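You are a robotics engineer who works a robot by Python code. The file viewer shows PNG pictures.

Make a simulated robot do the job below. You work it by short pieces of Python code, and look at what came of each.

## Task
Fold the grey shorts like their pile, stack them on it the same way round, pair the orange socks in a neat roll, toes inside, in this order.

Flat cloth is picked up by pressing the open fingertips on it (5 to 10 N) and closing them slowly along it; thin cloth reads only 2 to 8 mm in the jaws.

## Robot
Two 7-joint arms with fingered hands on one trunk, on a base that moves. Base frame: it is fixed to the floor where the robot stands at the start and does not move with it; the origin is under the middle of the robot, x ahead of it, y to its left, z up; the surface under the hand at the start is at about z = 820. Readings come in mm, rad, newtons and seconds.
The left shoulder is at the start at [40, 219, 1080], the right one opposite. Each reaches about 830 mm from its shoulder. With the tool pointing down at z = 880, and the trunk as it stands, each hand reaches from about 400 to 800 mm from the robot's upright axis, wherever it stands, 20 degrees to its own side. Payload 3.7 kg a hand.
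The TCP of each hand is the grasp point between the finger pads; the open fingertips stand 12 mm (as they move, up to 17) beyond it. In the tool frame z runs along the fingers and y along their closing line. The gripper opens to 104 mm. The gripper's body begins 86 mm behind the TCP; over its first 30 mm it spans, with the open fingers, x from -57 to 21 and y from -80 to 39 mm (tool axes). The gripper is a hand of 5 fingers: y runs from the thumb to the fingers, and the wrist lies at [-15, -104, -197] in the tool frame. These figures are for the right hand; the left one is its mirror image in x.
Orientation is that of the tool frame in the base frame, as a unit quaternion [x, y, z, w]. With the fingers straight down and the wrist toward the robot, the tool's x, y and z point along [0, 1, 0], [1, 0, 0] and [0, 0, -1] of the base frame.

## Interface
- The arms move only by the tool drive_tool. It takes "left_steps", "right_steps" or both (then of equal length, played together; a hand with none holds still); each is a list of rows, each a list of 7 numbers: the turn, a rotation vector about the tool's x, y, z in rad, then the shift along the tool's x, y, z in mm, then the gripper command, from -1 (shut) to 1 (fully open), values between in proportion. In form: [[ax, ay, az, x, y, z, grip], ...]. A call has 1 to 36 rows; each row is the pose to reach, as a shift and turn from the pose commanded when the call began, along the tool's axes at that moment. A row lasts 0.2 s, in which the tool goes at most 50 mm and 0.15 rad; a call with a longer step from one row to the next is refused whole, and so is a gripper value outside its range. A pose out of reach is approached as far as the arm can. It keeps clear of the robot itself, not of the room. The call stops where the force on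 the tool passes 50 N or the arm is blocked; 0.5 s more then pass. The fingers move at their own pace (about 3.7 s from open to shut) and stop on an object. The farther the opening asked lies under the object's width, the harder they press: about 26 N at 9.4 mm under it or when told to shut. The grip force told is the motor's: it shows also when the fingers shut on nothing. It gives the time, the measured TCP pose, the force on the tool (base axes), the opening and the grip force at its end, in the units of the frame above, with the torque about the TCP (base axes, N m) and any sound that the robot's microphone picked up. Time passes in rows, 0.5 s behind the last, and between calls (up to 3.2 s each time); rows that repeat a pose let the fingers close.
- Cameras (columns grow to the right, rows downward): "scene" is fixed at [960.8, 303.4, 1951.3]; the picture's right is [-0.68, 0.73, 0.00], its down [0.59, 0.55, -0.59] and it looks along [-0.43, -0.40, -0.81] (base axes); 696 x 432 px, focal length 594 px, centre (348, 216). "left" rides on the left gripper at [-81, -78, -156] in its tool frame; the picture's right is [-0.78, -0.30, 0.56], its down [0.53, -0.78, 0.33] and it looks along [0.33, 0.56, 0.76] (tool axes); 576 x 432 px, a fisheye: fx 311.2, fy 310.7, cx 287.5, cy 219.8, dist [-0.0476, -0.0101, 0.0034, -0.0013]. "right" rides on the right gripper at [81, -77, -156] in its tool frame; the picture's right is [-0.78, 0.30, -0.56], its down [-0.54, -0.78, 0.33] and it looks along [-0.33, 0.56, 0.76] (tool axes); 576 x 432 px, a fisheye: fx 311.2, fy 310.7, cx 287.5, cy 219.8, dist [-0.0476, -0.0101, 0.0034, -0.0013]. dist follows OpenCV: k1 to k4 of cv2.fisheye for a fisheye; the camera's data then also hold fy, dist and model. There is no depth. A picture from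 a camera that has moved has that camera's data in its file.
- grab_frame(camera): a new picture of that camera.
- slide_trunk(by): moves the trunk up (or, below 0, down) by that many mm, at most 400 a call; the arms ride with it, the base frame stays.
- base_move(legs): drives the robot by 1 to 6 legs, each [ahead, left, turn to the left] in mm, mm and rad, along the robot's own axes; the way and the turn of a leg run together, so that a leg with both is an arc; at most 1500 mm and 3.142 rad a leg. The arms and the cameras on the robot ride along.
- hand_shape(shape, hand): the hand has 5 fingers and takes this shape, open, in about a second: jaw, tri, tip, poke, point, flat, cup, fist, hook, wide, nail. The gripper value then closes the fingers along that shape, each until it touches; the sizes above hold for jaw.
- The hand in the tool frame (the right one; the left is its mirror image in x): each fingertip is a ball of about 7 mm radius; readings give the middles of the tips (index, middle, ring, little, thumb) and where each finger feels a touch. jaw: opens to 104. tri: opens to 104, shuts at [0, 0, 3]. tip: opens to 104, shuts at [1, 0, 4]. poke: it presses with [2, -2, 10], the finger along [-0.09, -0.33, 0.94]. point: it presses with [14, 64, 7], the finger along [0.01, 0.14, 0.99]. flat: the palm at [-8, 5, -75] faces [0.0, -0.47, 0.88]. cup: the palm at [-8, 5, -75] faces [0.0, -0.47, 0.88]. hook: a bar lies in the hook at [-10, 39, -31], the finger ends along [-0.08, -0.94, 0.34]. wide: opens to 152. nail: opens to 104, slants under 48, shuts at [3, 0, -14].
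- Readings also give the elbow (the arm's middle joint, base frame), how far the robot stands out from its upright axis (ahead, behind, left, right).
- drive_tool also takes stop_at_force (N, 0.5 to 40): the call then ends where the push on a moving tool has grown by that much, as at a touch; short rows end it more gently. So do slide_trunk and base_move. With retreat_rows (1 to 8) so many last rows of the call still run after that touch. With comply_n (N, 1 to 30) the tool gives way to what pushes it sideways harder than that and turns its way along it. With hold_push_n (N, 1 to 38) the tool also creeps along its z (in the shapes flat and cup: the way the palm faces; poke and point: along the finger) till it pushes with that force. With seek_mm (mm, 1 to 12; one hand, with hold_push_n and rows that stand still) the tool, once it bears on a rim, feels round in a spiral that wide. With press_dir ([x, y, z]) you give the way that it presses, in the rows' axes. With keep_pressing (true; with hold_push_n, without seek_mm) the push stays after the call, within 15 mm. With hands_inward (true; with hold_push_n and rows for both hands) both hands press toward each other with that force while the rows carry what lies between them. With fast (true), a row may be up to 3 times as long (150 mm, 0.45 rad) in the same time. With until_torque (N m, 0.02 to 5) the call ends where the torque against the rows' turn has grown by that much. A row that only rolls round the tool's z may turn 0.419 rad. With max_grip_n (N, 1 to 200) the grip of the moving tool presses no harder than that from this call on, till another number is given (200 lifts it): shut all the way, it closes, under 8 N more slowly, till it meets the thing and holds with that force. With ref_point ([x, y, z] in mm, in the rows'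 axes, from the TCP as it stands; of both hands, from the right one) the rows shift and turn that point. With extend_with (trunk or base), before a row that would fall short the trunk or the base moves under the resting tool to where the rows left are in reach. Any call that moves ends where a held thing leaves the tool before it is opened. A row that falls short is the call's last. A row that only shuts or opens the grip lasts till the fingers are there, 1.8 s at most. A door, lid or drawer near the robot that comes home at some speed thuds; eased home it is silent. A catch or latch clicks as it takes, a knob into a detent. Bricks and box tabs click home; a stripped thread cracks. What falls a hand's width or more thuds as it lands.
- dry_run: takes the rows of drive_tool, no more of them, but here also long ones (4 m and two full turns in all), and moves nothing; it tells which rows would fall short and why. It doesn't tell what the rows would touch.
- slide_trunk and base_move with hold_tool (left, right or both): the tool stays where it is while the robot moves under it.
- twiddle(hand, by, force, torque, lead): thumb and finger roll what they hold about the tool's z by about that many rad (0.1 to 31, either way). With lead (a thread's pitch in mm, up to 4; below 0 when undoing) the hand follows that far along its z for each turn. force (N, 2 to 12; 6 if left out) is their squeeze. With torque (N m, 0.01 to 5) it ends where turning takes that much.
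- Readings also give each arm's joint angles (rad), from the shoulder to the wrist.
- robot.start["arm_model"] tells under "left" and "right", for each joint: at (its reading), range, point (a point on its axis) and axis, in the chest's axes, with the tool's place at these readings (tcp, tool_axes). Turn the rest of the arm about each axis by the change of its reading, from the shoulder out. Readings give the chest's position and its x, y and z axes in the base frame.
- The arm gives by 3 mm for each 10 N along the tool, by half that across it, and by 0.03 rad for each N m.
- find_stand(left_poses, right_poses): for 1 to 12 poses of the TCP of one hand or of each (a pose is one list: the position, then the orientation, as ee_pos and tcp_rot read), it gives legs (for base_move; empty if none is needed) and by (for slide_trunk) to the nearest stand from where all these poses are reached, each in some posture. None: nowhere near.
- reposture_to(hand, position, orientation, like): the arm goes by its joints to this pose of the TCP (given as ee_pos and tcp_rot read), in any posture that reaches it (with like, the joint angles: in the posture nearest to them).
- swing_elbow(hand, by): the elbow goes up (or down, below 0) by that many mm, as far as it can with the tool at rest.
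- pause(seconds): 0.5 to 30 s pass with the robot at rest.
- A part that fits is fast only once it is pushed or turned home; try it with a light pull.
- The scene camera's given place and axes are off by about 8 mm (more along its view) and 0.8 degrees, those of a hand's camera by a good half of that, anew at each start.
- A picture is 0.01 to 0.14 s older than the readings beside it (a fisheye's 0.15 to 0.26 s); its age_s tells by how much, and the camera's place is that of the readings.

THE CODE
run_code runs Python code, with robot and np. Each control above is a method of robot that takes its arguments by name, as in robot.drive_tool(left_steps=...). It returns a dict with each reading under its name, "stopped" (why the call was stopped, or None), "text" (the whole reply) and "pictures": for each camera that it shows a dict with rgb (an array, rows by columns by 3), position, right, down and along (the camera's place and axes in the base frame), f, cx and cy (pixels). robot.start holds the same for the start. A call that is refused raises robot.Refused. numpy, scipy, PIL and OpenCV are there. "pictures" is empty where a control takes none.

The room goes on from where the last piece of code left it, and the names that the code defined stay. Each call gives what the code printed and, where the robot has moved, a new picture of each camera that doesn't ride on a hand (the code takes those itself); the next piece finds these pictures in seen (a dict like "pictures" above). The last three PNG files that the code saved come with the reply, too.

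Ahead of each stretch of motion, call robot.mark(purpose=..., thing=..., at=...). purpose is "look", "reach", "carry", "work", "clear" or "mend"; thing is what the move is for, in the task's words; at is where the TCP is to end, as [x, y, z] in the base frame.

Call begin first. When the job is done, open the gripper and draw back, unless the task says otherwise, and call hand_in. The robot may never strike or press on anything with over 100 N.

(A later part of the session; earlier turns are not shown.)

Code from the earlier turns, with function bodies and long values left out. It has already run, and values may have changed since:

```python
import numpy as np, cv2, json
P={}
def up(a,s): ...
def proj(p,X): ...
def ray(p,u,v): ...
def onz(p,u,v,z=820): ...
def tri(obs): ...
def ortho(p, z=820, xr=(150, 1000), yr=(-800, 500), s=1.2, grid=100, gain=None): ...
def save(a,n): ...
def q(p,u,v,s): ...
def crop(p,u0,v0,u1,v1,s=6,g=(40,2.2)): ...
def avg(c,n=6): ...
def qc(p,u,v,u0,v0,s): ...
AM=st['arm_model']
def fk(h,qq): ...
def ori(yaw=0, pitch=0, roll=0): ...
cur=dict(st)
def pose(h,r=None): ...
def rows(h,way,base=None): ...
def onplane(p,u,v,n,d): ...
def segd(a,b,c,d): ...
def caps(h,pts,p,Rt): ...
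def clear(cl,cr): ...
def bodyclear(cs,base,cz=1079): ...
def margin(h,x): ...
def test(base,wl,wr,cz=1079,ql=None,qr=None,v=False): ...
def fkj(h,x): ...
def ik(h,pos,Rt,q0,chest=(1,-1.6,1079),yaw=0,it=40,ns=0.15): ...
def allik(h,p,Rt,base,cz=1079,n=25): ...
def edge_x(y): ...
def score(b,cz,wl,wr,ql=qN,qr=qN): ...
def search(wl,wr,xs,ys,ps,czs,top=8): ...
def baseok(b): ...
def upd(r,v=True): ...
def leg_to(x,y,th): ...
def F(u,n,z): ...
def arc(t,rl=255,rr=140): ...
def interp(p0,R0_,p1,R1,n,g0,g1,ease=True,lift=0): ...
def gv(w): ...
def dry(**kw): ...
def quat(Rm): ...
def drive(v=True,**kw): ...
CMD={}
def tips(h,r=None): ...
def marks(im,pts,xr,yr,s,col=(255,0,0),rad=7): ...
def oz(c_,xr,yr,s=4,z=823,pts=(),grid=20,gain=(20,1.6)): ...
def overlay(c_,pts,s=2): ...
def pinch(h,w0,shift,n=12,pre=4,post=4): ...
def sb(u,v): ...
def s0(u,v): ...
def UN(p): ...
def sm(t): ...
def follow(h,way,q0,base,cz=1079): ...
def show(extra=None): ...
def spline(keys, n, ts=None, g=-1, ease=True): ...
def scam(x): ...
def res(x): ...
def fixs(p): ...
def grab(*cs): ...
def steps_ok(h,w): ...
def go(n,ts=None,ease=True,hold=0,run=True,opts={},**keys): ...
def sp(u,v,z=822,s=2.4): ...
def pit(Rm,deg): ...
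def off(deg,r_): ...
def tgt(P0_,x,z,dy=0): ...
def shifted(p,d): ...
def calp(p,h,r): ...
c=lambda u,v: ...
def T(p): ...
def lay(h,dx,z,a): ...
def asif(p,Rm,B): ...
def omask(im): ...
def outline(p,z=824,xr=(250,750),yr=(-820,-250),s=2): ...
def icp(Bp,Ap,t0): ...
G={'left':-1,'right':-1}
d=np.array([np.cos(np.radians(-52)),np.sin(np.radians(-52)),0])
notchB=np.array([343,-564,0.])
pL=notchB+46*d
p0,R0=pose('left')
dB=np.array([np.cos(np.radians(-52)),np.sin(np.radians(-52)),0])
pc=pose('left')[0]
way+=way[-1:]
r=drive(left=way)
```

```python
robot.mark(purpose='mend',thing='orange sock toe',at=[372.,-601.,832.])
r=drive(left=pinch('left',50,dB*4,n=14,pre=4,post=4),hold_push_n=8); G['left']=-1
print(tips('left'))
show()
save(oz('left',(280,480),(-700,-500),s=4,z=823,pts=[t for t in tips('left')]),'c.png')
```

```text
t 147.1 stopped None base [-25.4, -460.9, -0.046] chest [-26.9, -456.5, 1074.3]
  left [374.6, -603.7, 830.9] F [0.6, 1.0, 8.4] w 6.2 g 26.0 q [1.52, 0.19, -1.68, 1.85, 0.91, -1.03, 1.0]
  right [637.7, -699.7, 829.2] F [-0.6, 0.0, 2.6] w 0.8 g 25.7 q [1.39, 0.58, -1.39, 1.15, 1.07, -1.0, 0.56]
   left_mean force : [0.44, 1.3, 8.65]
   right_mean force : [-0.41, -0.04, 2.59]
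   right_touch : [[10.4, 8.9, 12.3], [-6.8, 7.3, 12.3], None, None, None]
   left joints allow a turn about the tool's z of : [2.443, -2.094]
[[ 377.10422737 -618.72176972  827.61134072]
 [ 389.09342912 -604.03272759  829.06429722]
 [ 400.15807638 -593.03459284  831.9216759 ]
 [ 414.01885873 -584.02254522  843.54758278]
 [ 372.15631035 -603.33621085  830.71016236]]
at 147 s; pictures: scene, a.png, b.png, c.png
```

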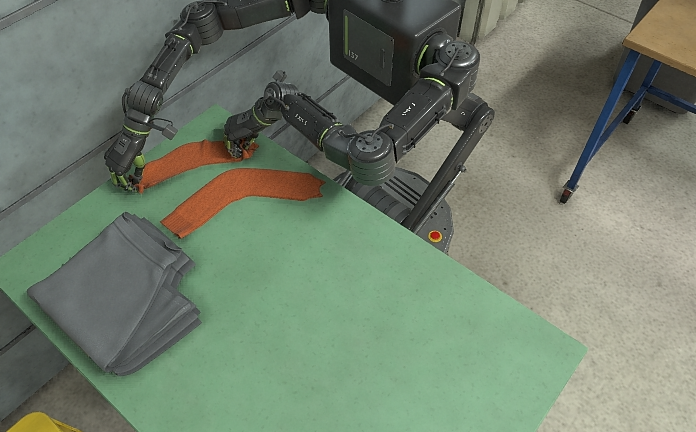

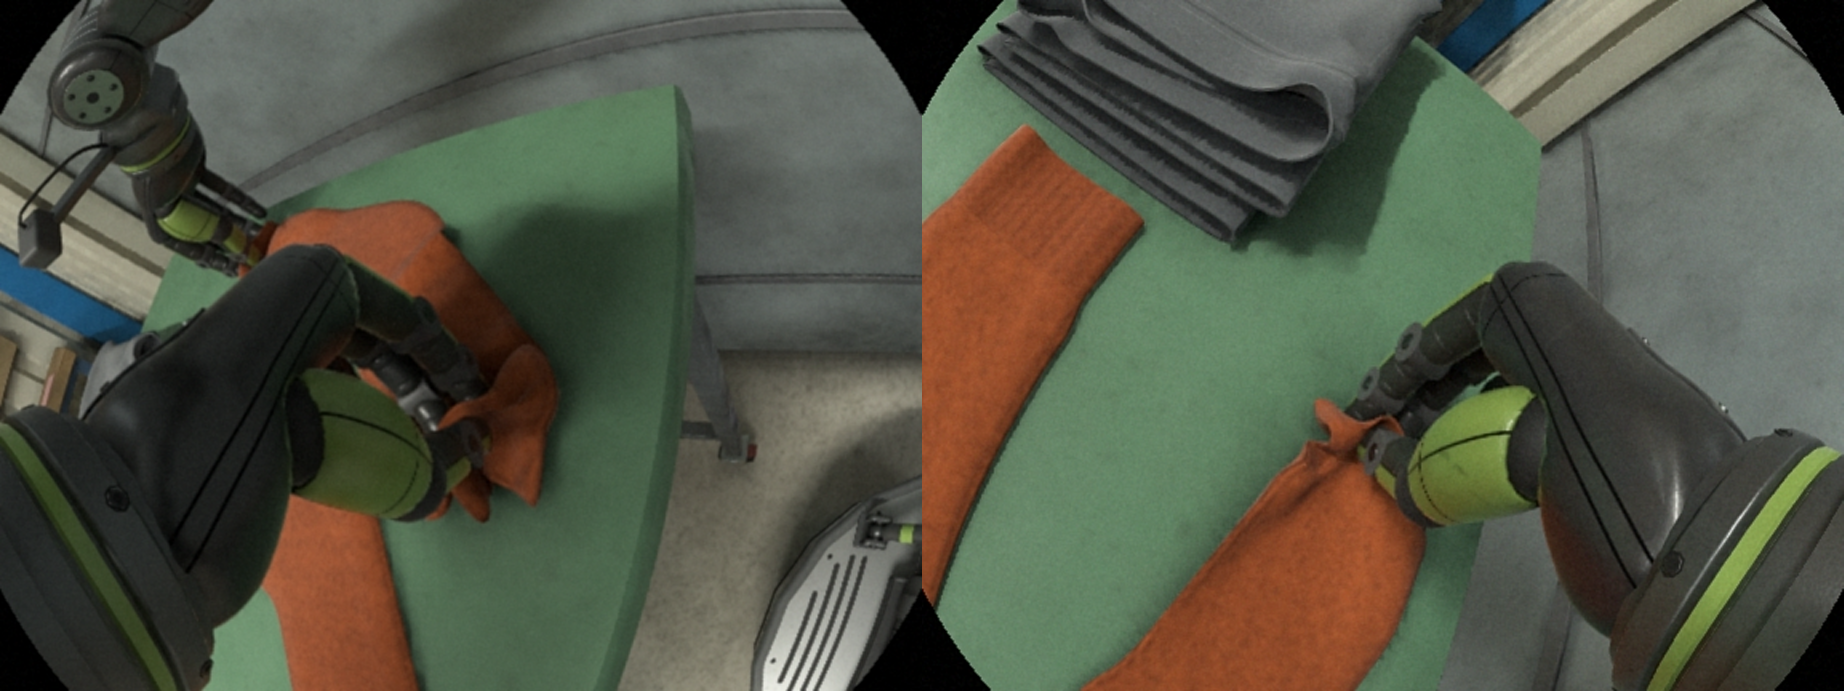

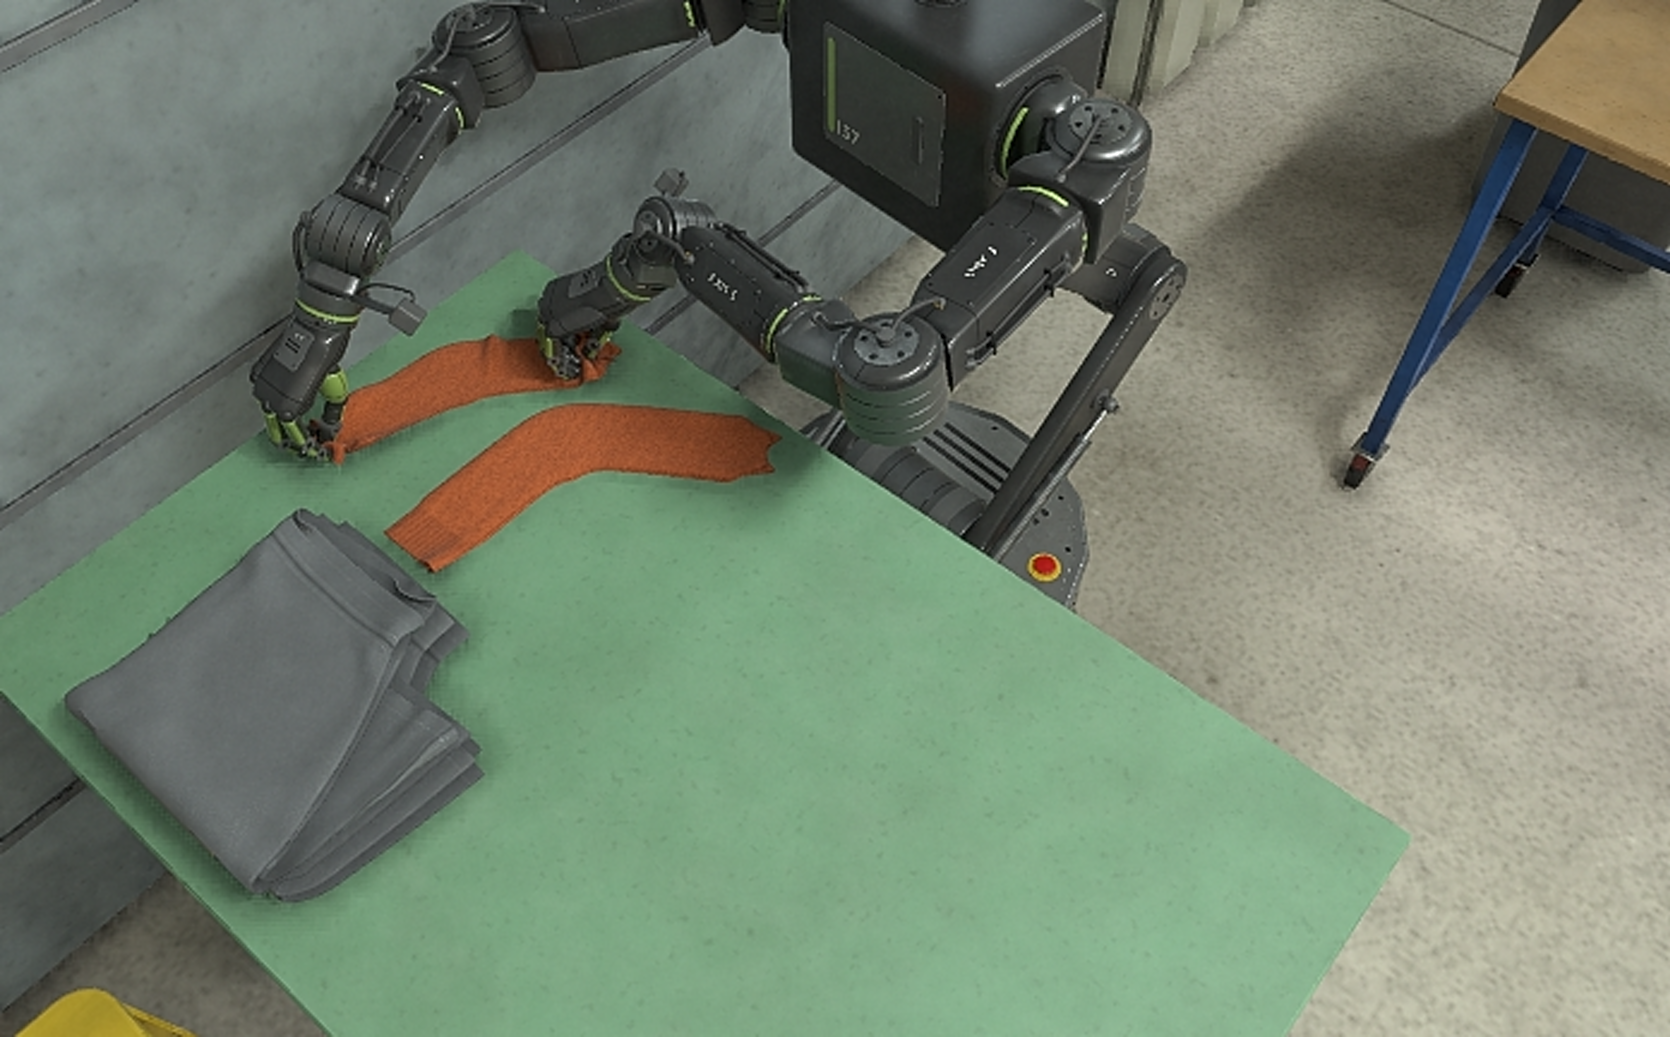

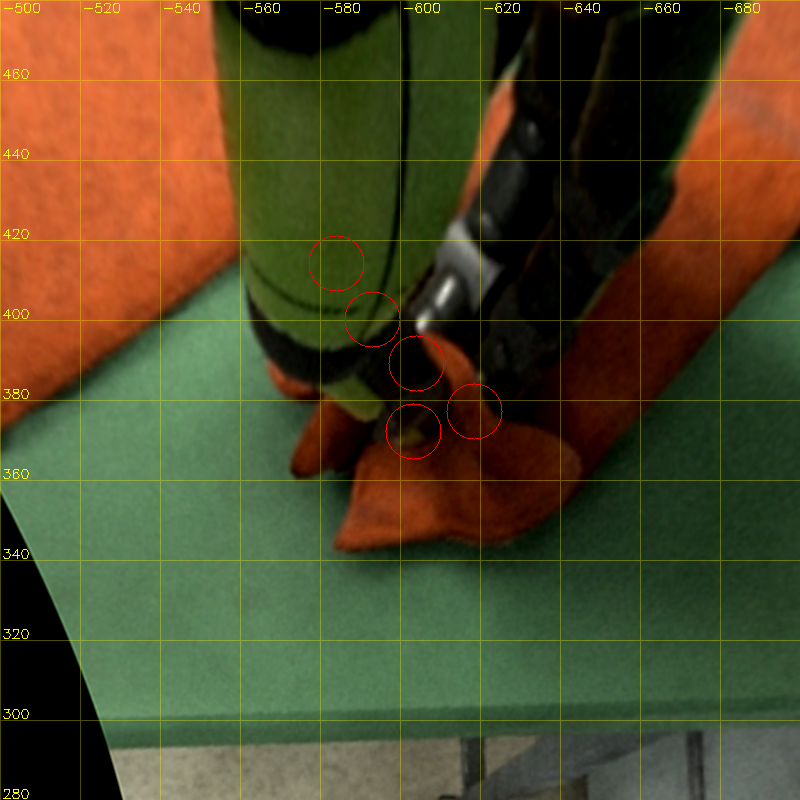

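```python
pl=pose('left')[0]; pr=pose('right')[0]
TL=np.array([375.,-420,834]); TR=np.array([626.,-533,835])
robot.mark(purpose='carry',thing='orange sock onto the other sock',at=TL.tolist())
KL=[(pl+[1,14,38],ori(-52,4,0)),((pl+TL)/2+[2,0,62],ori(-53,5,0)),(TL+[0,-14,36],ori(-54.5,5,0))]
KR=[(pr+[-2,12,40],ori(2,6,0)),((pr+TR)/2+[-2,0,62],ori(0,16,0)),(TR+[-1,-14,36],ori(-1,20,0))]
r=go(16,ts=[0,.22,.58,1],left=KL,right=KR,hold=1)
show()
save(oz('scene',(280,720),(-790,-300),s=2,z=822),'c.png')
```

```text
every row is in reach
t 151.5 stopped None base [-25.4, -460.9, -0.046] chest [-25.8, -455.5, 1075.1]
  left [375.4, -434.6, 866.2] F [0.4, -0.4, -0.5] w 3.8 g 26.1 q [1.58, 0.78, -1.66, 2.22, 1.09, -0.9, 0.7]
  right [625.1, -548.1, 869.5] F [-0.1, -0.2, -0.8] w 0.5 g 25.9 q [1.35, 0.42, -1.43, 1.5, 0.46, -1.15, 1.23]
   left joints allow a turn about the tool's z of : [3.491, -2.269]
   right joints allow a turn about the tool's z of : [1.745, -1.92]
at 152 s; pictures: scene, a.png, b.png, c.png
```

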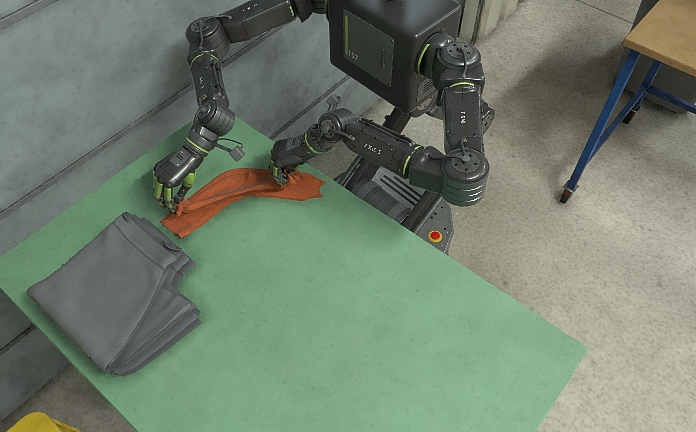

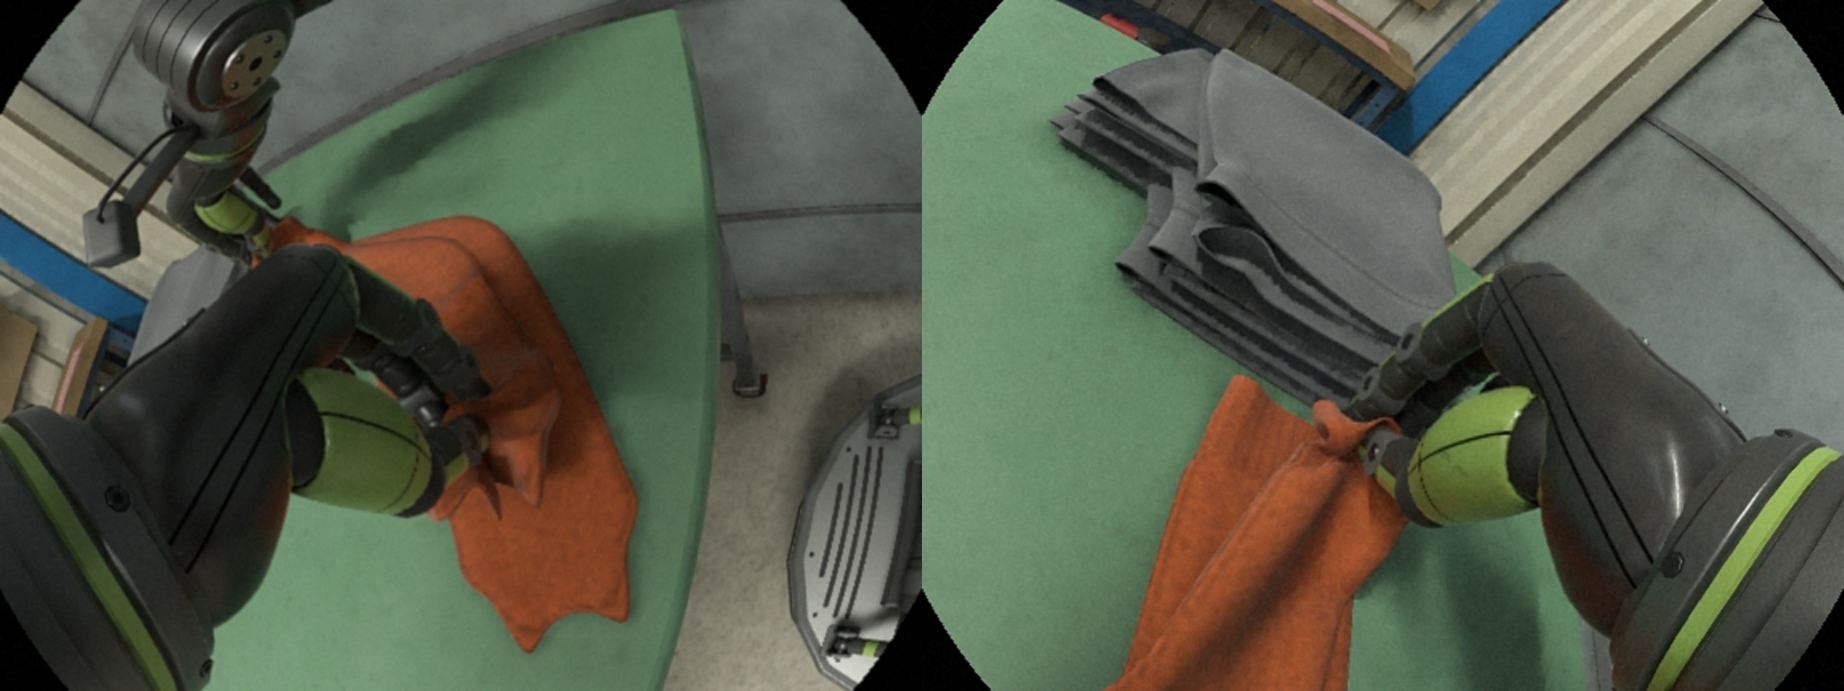

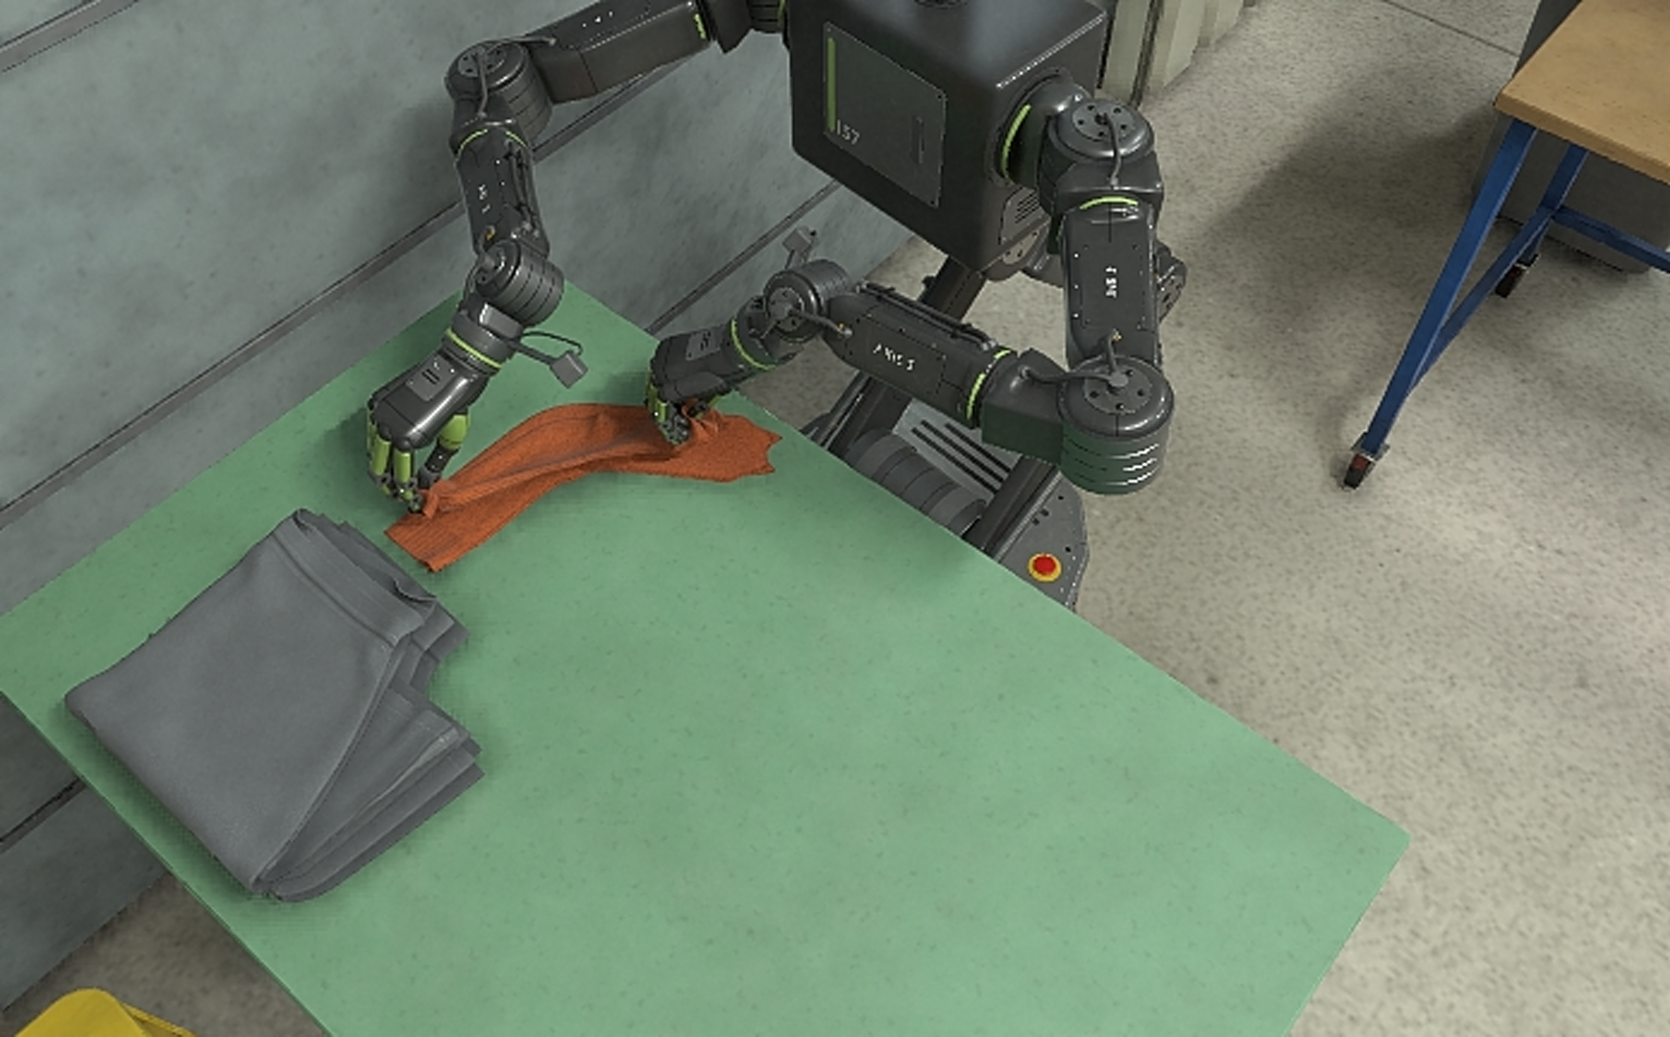

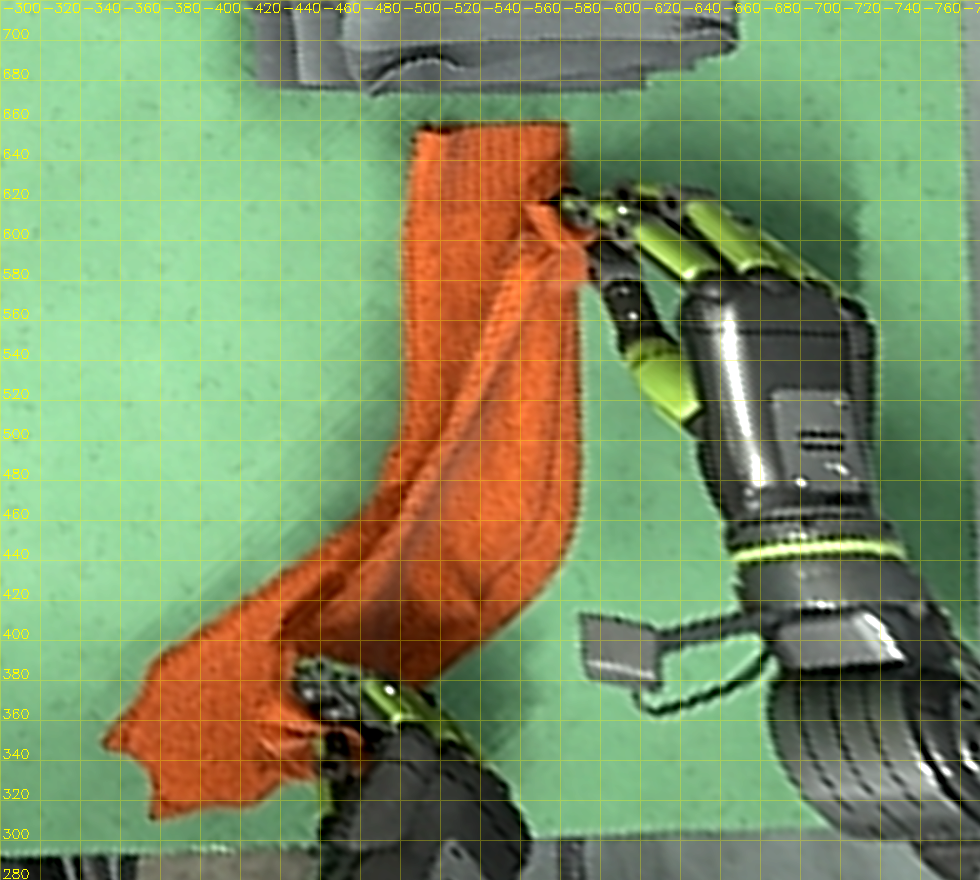

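```python
save(np.hstack([oz('left',(280,560),(-620,-320),s=3,z=823,pts=[t for t in tips('left')]),oz('right',(420,700),(-680,-420),s=3,z=823,pts=[t for t in tips('right')])]),'a.png')
save(crop(P['scene'],140,140,340,260,7,g=(10,1.3)),'b.png')
print(tips('left'),tips('right'))
```

```text
[[ 375.98314145 -449.29846457  863.29567816]
 [ 389.8868608  -435.56583828  864.54530347]
 [ 400.05927463 -423.33079311  865.34259055]
 [ 414.59904767 -414.4651281   878.07777739]
 [ 374.73876872 -435.04757507  866.50405549]] [[ 634.13327075 -541.04577937  868.36510314]
 [ 635.04334251 -559.96167857  869.15283844]
 [ 626.6927316  -575.02902323  869.53022707]
 [ 623.48927624 -591.36201307  881.46594309]
 [ 624.03049279 -549.78313389  869.44330232]]
at 152 s; pictures: a.png, b.png
```

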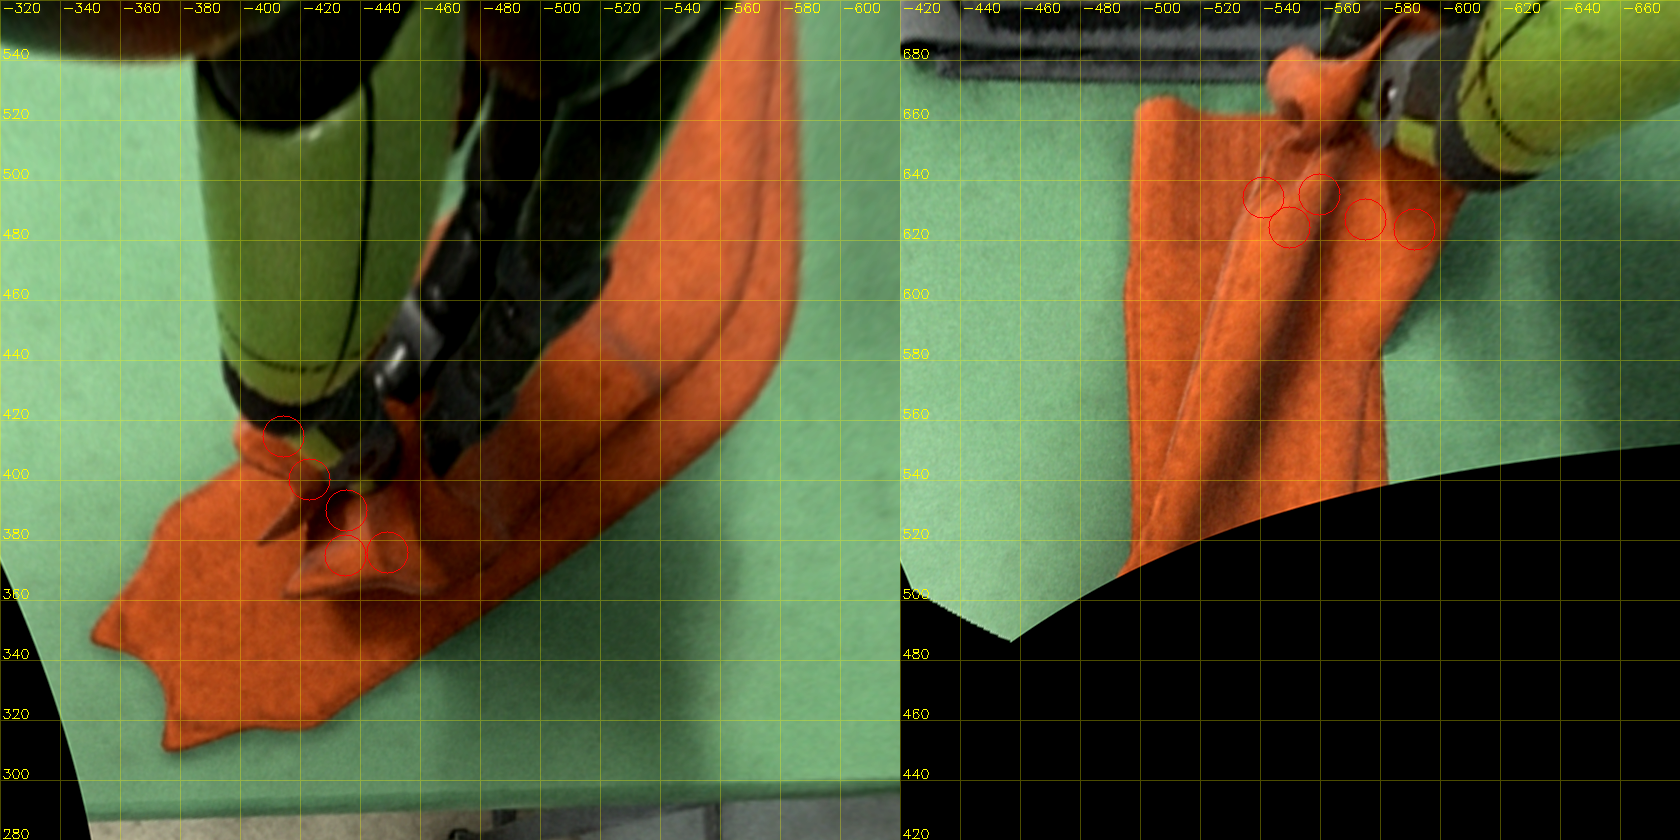

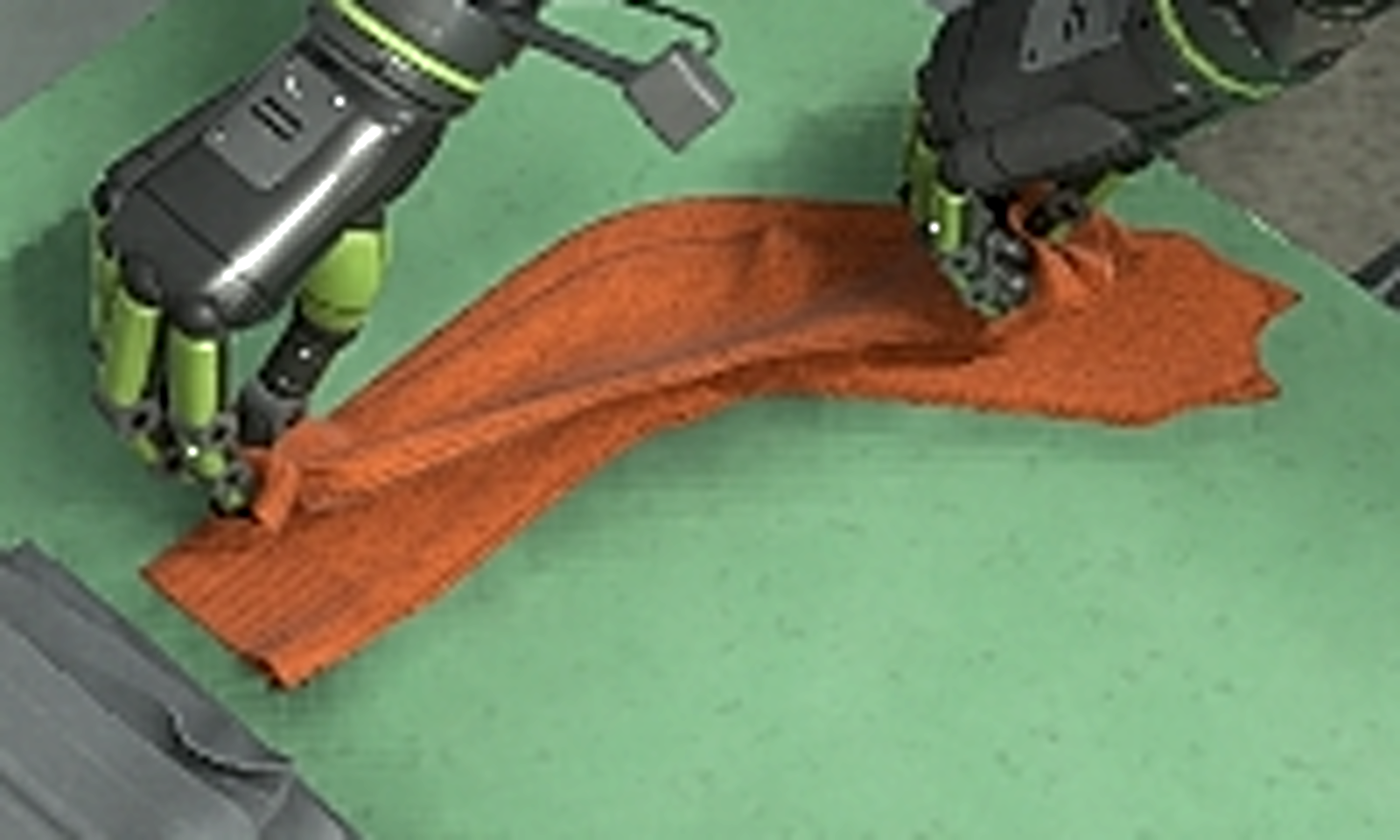

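```python
robot.mark(purpose='carry',thing='orange sock onto the other sock',at=[372.,-425.,836.])
pl=pose('left')[0]; pr=pose('right')[0]
KL=[(np.array([371,-444,850.]),ori(-54.5,5,0)),(np.array([372,-428,838.]),ori(-54.5,4,0))]
KR=[(np.array([613,-551,852.]),ori(-1,20,0)),(np.array([619,-535,840.]),ori(-1,18,0))]
r=go(8,ts=[0,.55,1],left=KL,right=KR,hold=1)
show()
save(np.hstack([oz('left',(280,560),(-620,-320),s=3,z=825,pts=[t for t in tips('left')]),oz('right',(420,700),(-680,-420),s=3,z=825,pts=[t for t in tips('right')])]),'b.png')
save(crop(P['scene'],140,140,340,260,7,g=(10,1.3)),'c.png')
```

```text
every row is in reach
t 153.8 stopped None base [-25.4, -460.9, -0.046] chest [-25.9, -455.1, 1074.7]
  left [371.6, -428.1, 838.3] F [0.3, -0.3, 0.0] w 3.8 g 25.6 q [1.52, 0.8, -1.69, 2.22, 1.0, -0.87, 0.7]
  right [619.1, -534.9, 839.7] F [0.1, 0.1, 0.0] w 0.5 g 26.3 q [1.3, 0.38, -1.44, 1.48, 0.42, -1.15, 1.25]
   left joints allow a turn about the tool's z of : [2.793, -2.269]
   right joints allow a turn about the tool's z of : [1.571, -0.873]
at 154 s; pictures: scene, a.png, b.png, c.png
```

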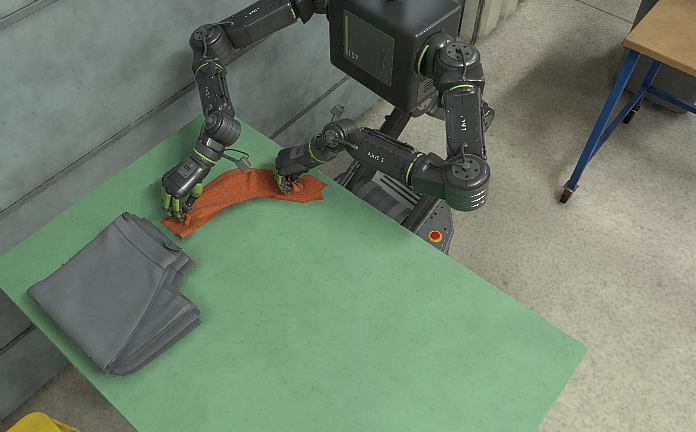

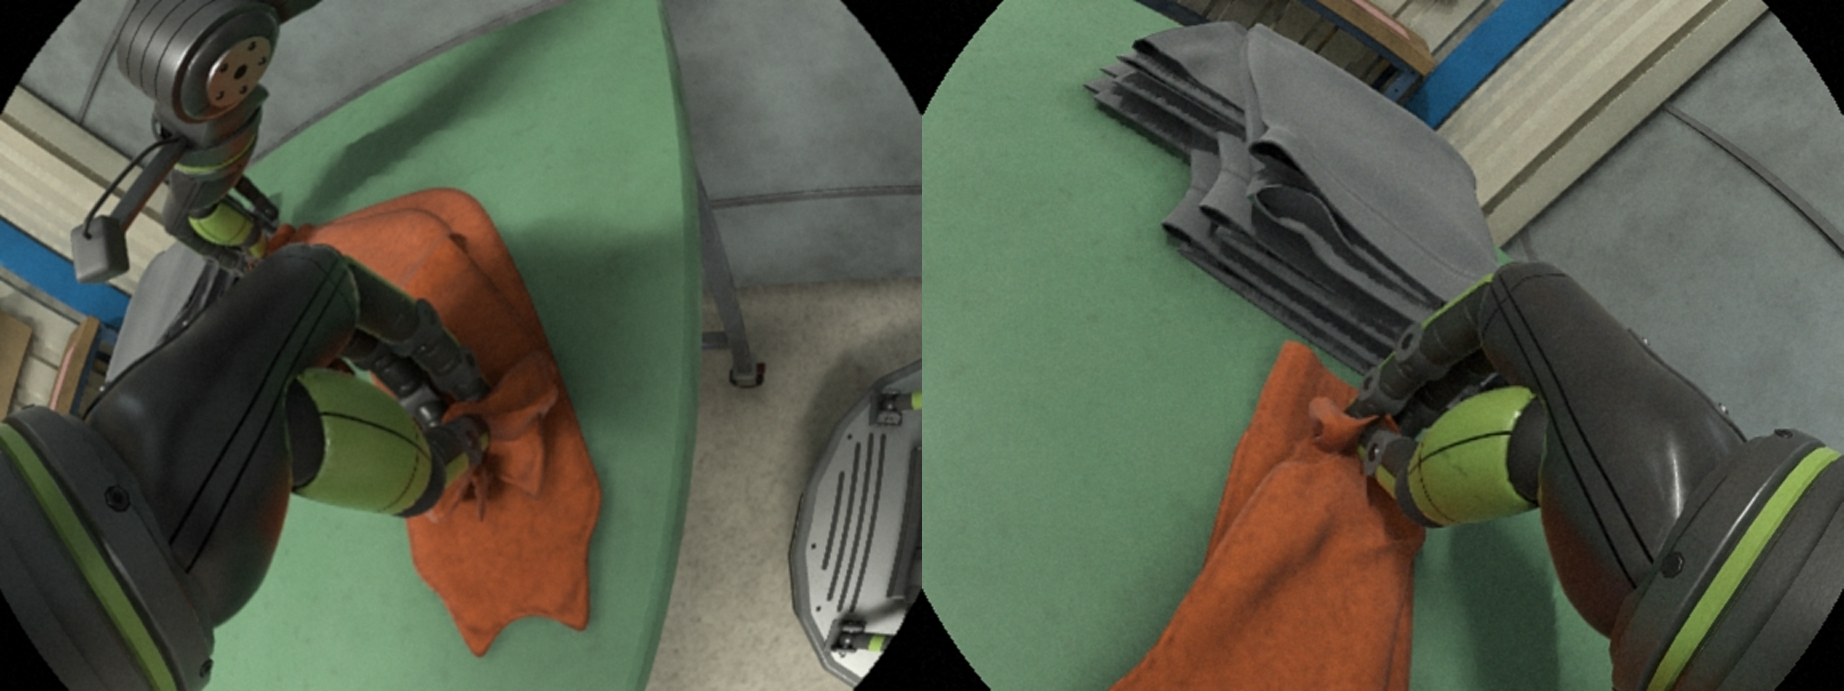

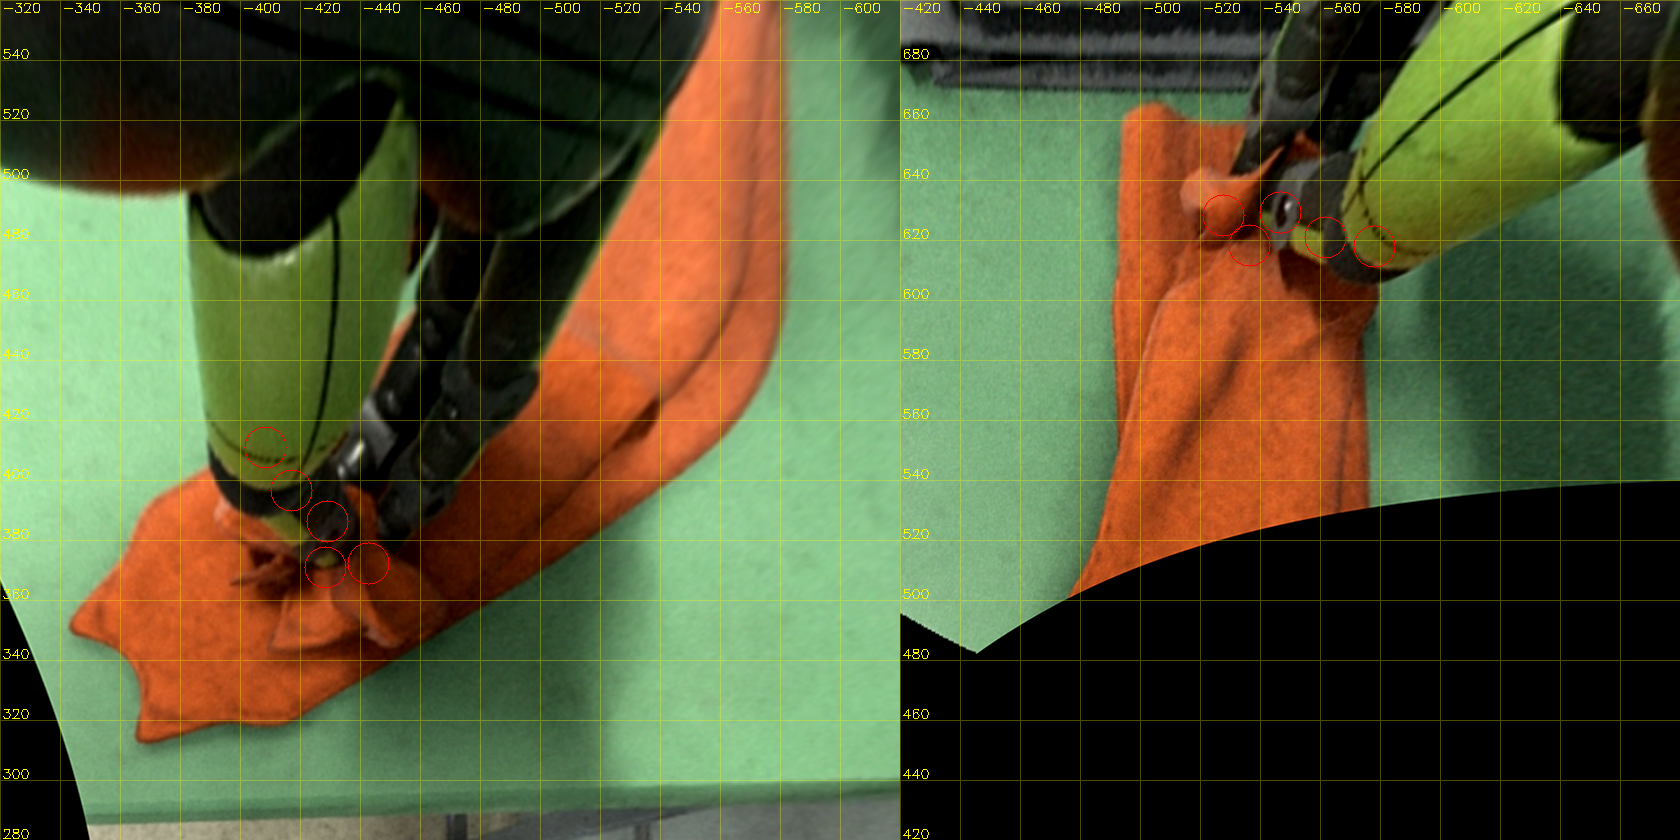

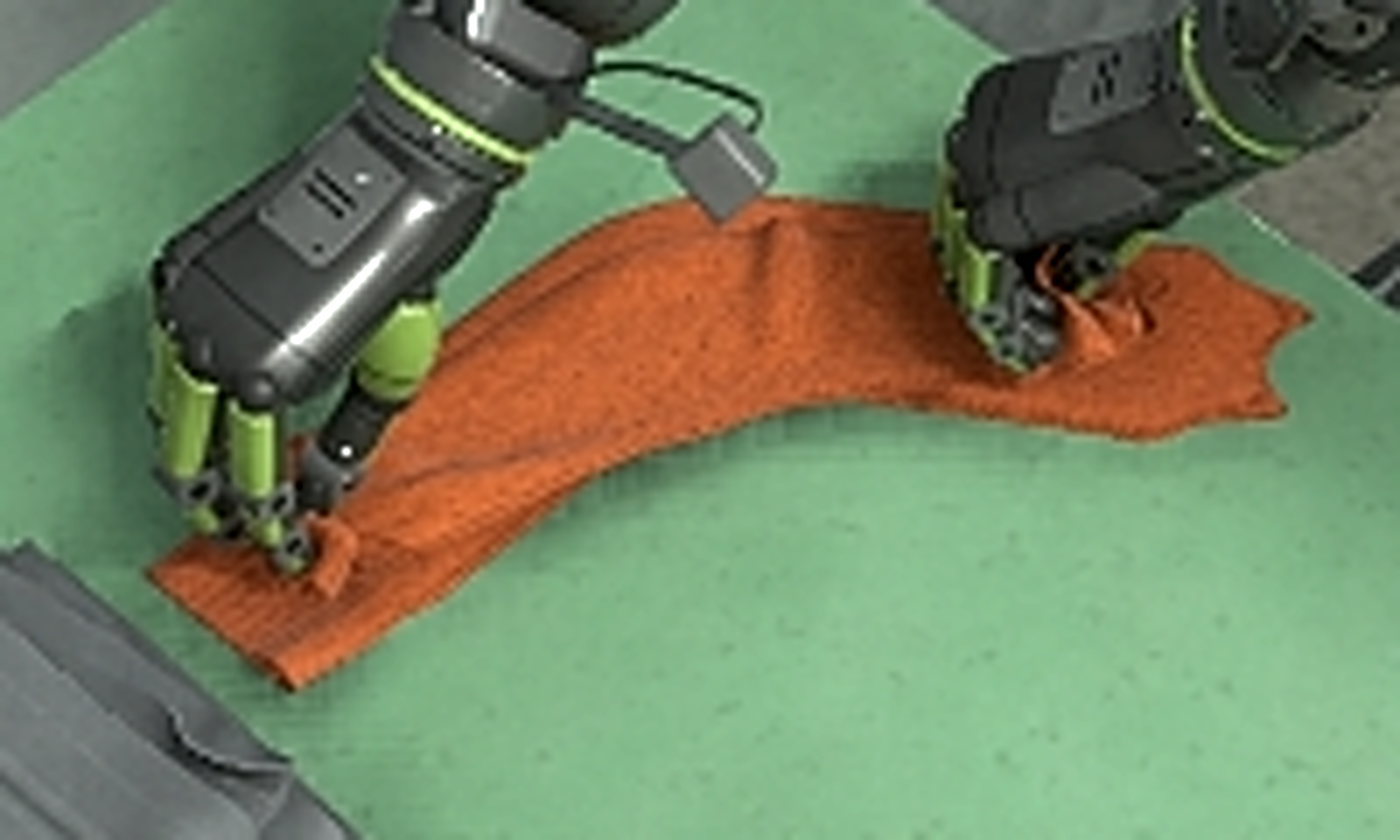

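```python
print(np.round(AM['left']['range'],2).tolist()); print(np.round(AM['right']['range'],2).tolist())
import time
qL=np.array(cur['left_joint angles']); qR=np.array(cur['right_joint angles'])
def stroke(c,yaw,ps=(0,18,35,18,0,-20,-40,-60,-75)):
    dd=np.array([np.cos(np.radians(yaw)),np.sin(np.radians(yaw)),0])
    return [(np.array([c[0],c[1],845.])+dd*(35-p)*0.4+[0,0,max(0,(35-p))*0.2],ori(yaw,p,0)) for p in ps]
def ev(h,c,yaw,base,cz,v=False):
    W=stroke(c,yaw); F=follow(h,W[:1]*2+W,qL if h=='left' else qR,base,cz)[2:]
    err=[x[1]+300*x[2] for x in F]; mg=[margin(h,x[0]) for x in F]; bc=min(bodyclear(x[4],base,cz) for x in F)
    if v:
        for x,w in zip(F,W): print(round(x[1]+300*x[2],1),x[0].round(2),x[3][3].round())
    return err,mg,bc
t0=time.time()
for h,c,yaw in(('left',(300,-400),-45),('left',(400,-520),0),('right',(300,-400),-45),('right',(400,-520),0)):
    print(h,c,yaw)
    res=[]
    for bx in(-25,-120,-220):
        for by in(-460,-300):
            for th in(-0.4,0,0.4):
                for cz in(1079,1200):
                    err,mg,bc=ev(h,c,yaw,(bx,by,th),cz)
                    res.append((round(max(err[:8]),1),round(max(err),1),round(min(mg[:8]),2),round(bc),bx,by,th,cz))
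    res.sort(key=lambda r_:(r_[0]>3,-r_[2],r_[0]))
    for r_ in res[:8]: print('  ',r_)
print(time.time()-t0)
```

```text
[[-1.15, 2.97], [-0.4, 2.57], [-2.57, 2.57], [0.03, 2.51], [-2.86, 2.86], [-2.01, 2.01], [-3.0, 3.0]]
[[-1.15, 2.97], [-0.4, 2.57], [-2.57, 2.57], [0.03, 2.51], [-2.86, 2.86], [-2.01, 2.01], [-3.0, 3.0]]
left (300, -400) -45
   (np.float64(0.0), np.float64(73.6), np.float64(0.43), 199, -220, -460, -0.4, 1200)
   (np.float64(0.0), np.float64(68.0), np.float64(0.36), 133, -120, -300, -0.4, 1200)
   (np.float64(0.0), np.float64(30.0), np.float64(0.26), 170, -120, -460, 0, 1200)
   (np.float64(0.0), np.float64(4.7), np.float64(0.25), 190, -220, -460, -0.4, 1079)
   (np.float64(0.0), np.float64(7.6), np.float64(0.19), 136, -120, -460, 0, 1079)
   (np.float64(0.0), np.float64(0.0), np.float64(0.18), 48, -25, -300, -0.4, 1200)
   (np.float64(0.0), np.float64(0.0), np.float64(0.18), 110, -120, -460, -0.4, 1200)
   (np.float64(0.0), np.float64(0.0), np.float64(0.16), 75, -25, -460, 0, 1200)
left (400, -520) 0
   (np.float64(0.0), np.float64(61.3), np.float64(0.14), 141, -25, -300, -0.4, 1079)
   (np.float64(0.0), np.float64(43.4), np.float64(0.13), 79, -25, -460, 0, 1079)
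   (np.float64(0.0), np.float64(120.0), np.float64(0.13), 166, -120, -460, -0.4, 1079)
   (np.float64(0.0), np.float64(0.0), np.float64(0.02), 79, -25, -460, -0.4, 1079)
   (np.float64(0.0), np.float64(0.0), np.float64(0.02), 114, -25, -460, -0.4, 1200)
   (np.float64(268.8), np.float64(291.5), np.float64(0.11), 193, -220, -460, 0, 1079)
   (np.float64(3.9), np.float64(248.6), np.float64(0.1), 180, -120, -460, -0.4, 1200)
   (np.float64(116.1), np.float64(290.8), np.float64(0.1), 228, -220, -460, -0.4, 1079)
right (300, -400) -45
   (np.float64(0.0), np.float64(5.7), np.float64(0.12), 206, -220, -300, 0, 1079)
   (np.float64(0.0), np.float64(47.8), np.float64(0.07), 209, -220, -300, 0, 1200)
   (np.float64(0.0), np.float64(0.0), np.float64(0.05), 205, -220, -460, 0.4, 1079)
   (np.float64(0.0), np.float64(0.0), np.float64(0.03), 122, -120, -300, 0, 1079)
   (np.float64(0.0), np.float64(0.0), np.float64(0.02), 164, -120, -460, 0.4, 1079)
   (np.float64(0.0), np.float64(0.0), np.float64(0.02), 89, -120, -300, -0.4, 1079)
   (np.float64(0.0), np.float64(97.3), np.float64(0.02), 124, -120, -300, -0.4, 1200)
   (np.float64(0.0), np.float64(0.0), np.float64(0.02), 155, -120, -300, 0, 1200)
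right (400, -520) 0
   (np.float64(0.0), np.float64(88.5), np.float64(0.36), 114, -25, -460, 0, 1200)
   (np.float64(0.0), np.float64(61.1), np.float64(0.34), 152, -120, -460, 0.4, 1200)
   (np.float64(0.0), np.float64(85.2), np.float64(0.32), 172, -120, -300, 0.4, 1200)
   (np.float64(0.0), np.float64(5.5), np.float64(0.27), 127, -25, -300, 0, 1200)
   (np.float64(0.0), np.float64(0.0), np.float64(0.15), 67, -25, -460, 0.4, 1200)
   (np.float64(0.0), np.float64(6.1), np.float64(0.12), 128, -120, -460, 0.4, 1079)
   (np.float64(0.0), np.float64(0.4), np.float64(0.1), 79, -25, -460, 0, 1079)
   (np.float64(0.0), np.float64(0.0), np.float64(0.08), 94, -25, -300, 0.4, 1200)
11.91547966003418
at 154 s; pictures: none, as the robot has not moved
```

```python
pl=pose('left')[0]; sh=np.array([-12,24.,0])
robot.mark(purpose='work',thing='smooth the sock toe out',at=(pl+sh+[0,0,-4]).tolist())
way=[(pl,ori(-54.5,4,0),-1)]*3+[(pl+sh*i/10,ori(-54.5,4-0.1*i,0),gv(4+53*i/10)) for i in range(1,11)]
way+=way[-1:]
r=drive(left=way,hold_push_n=3); G['left']=gv(57)
print(tips('left'))
show()
save(oz('left',(280,560),(-620,-320),s=3,z=825,pts=[t for t in tips('left')]),'b.png')
save(crop(P['scene'],140,140,340,260,7,g=(10,1.3)),'c.png')
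```

```text
t 156.8 stopped None base [-25.4, -460.9, -0.046] chest [-26.1, -455.1, 1074.7]
  left [359.9, -402.9, 838.0] F [0.0, -0.3, -0.2] w 55.4 g 0.0 q [1.52, 0.88, -1.69, 2.28, 1.03, -0.88, 0.66]
  right [619.1, -535.0, 840.1] F [0.1, 0.2, -0.1] w 0.5 g 25.8 q [1.3, 0.38, -1.44, 1.48, 0.43, -1.15, 1.25]
   left joints allow a turn about the tool's z of : [3.665, -2.094]
[[ 376.28249886 -435.13264841  835.90235667]
 [ 389.45254363 -425.52637322  835.20278709]
 [ 403.08892726 -415.88995899  839.52234289]
 [ 417.27476242 -408.57960307  851.56313926]
 [ 339.7192135  -373.08452792  832.97372099]]
at 157 s; pictures: scene, a.png, b.png, c.png
```

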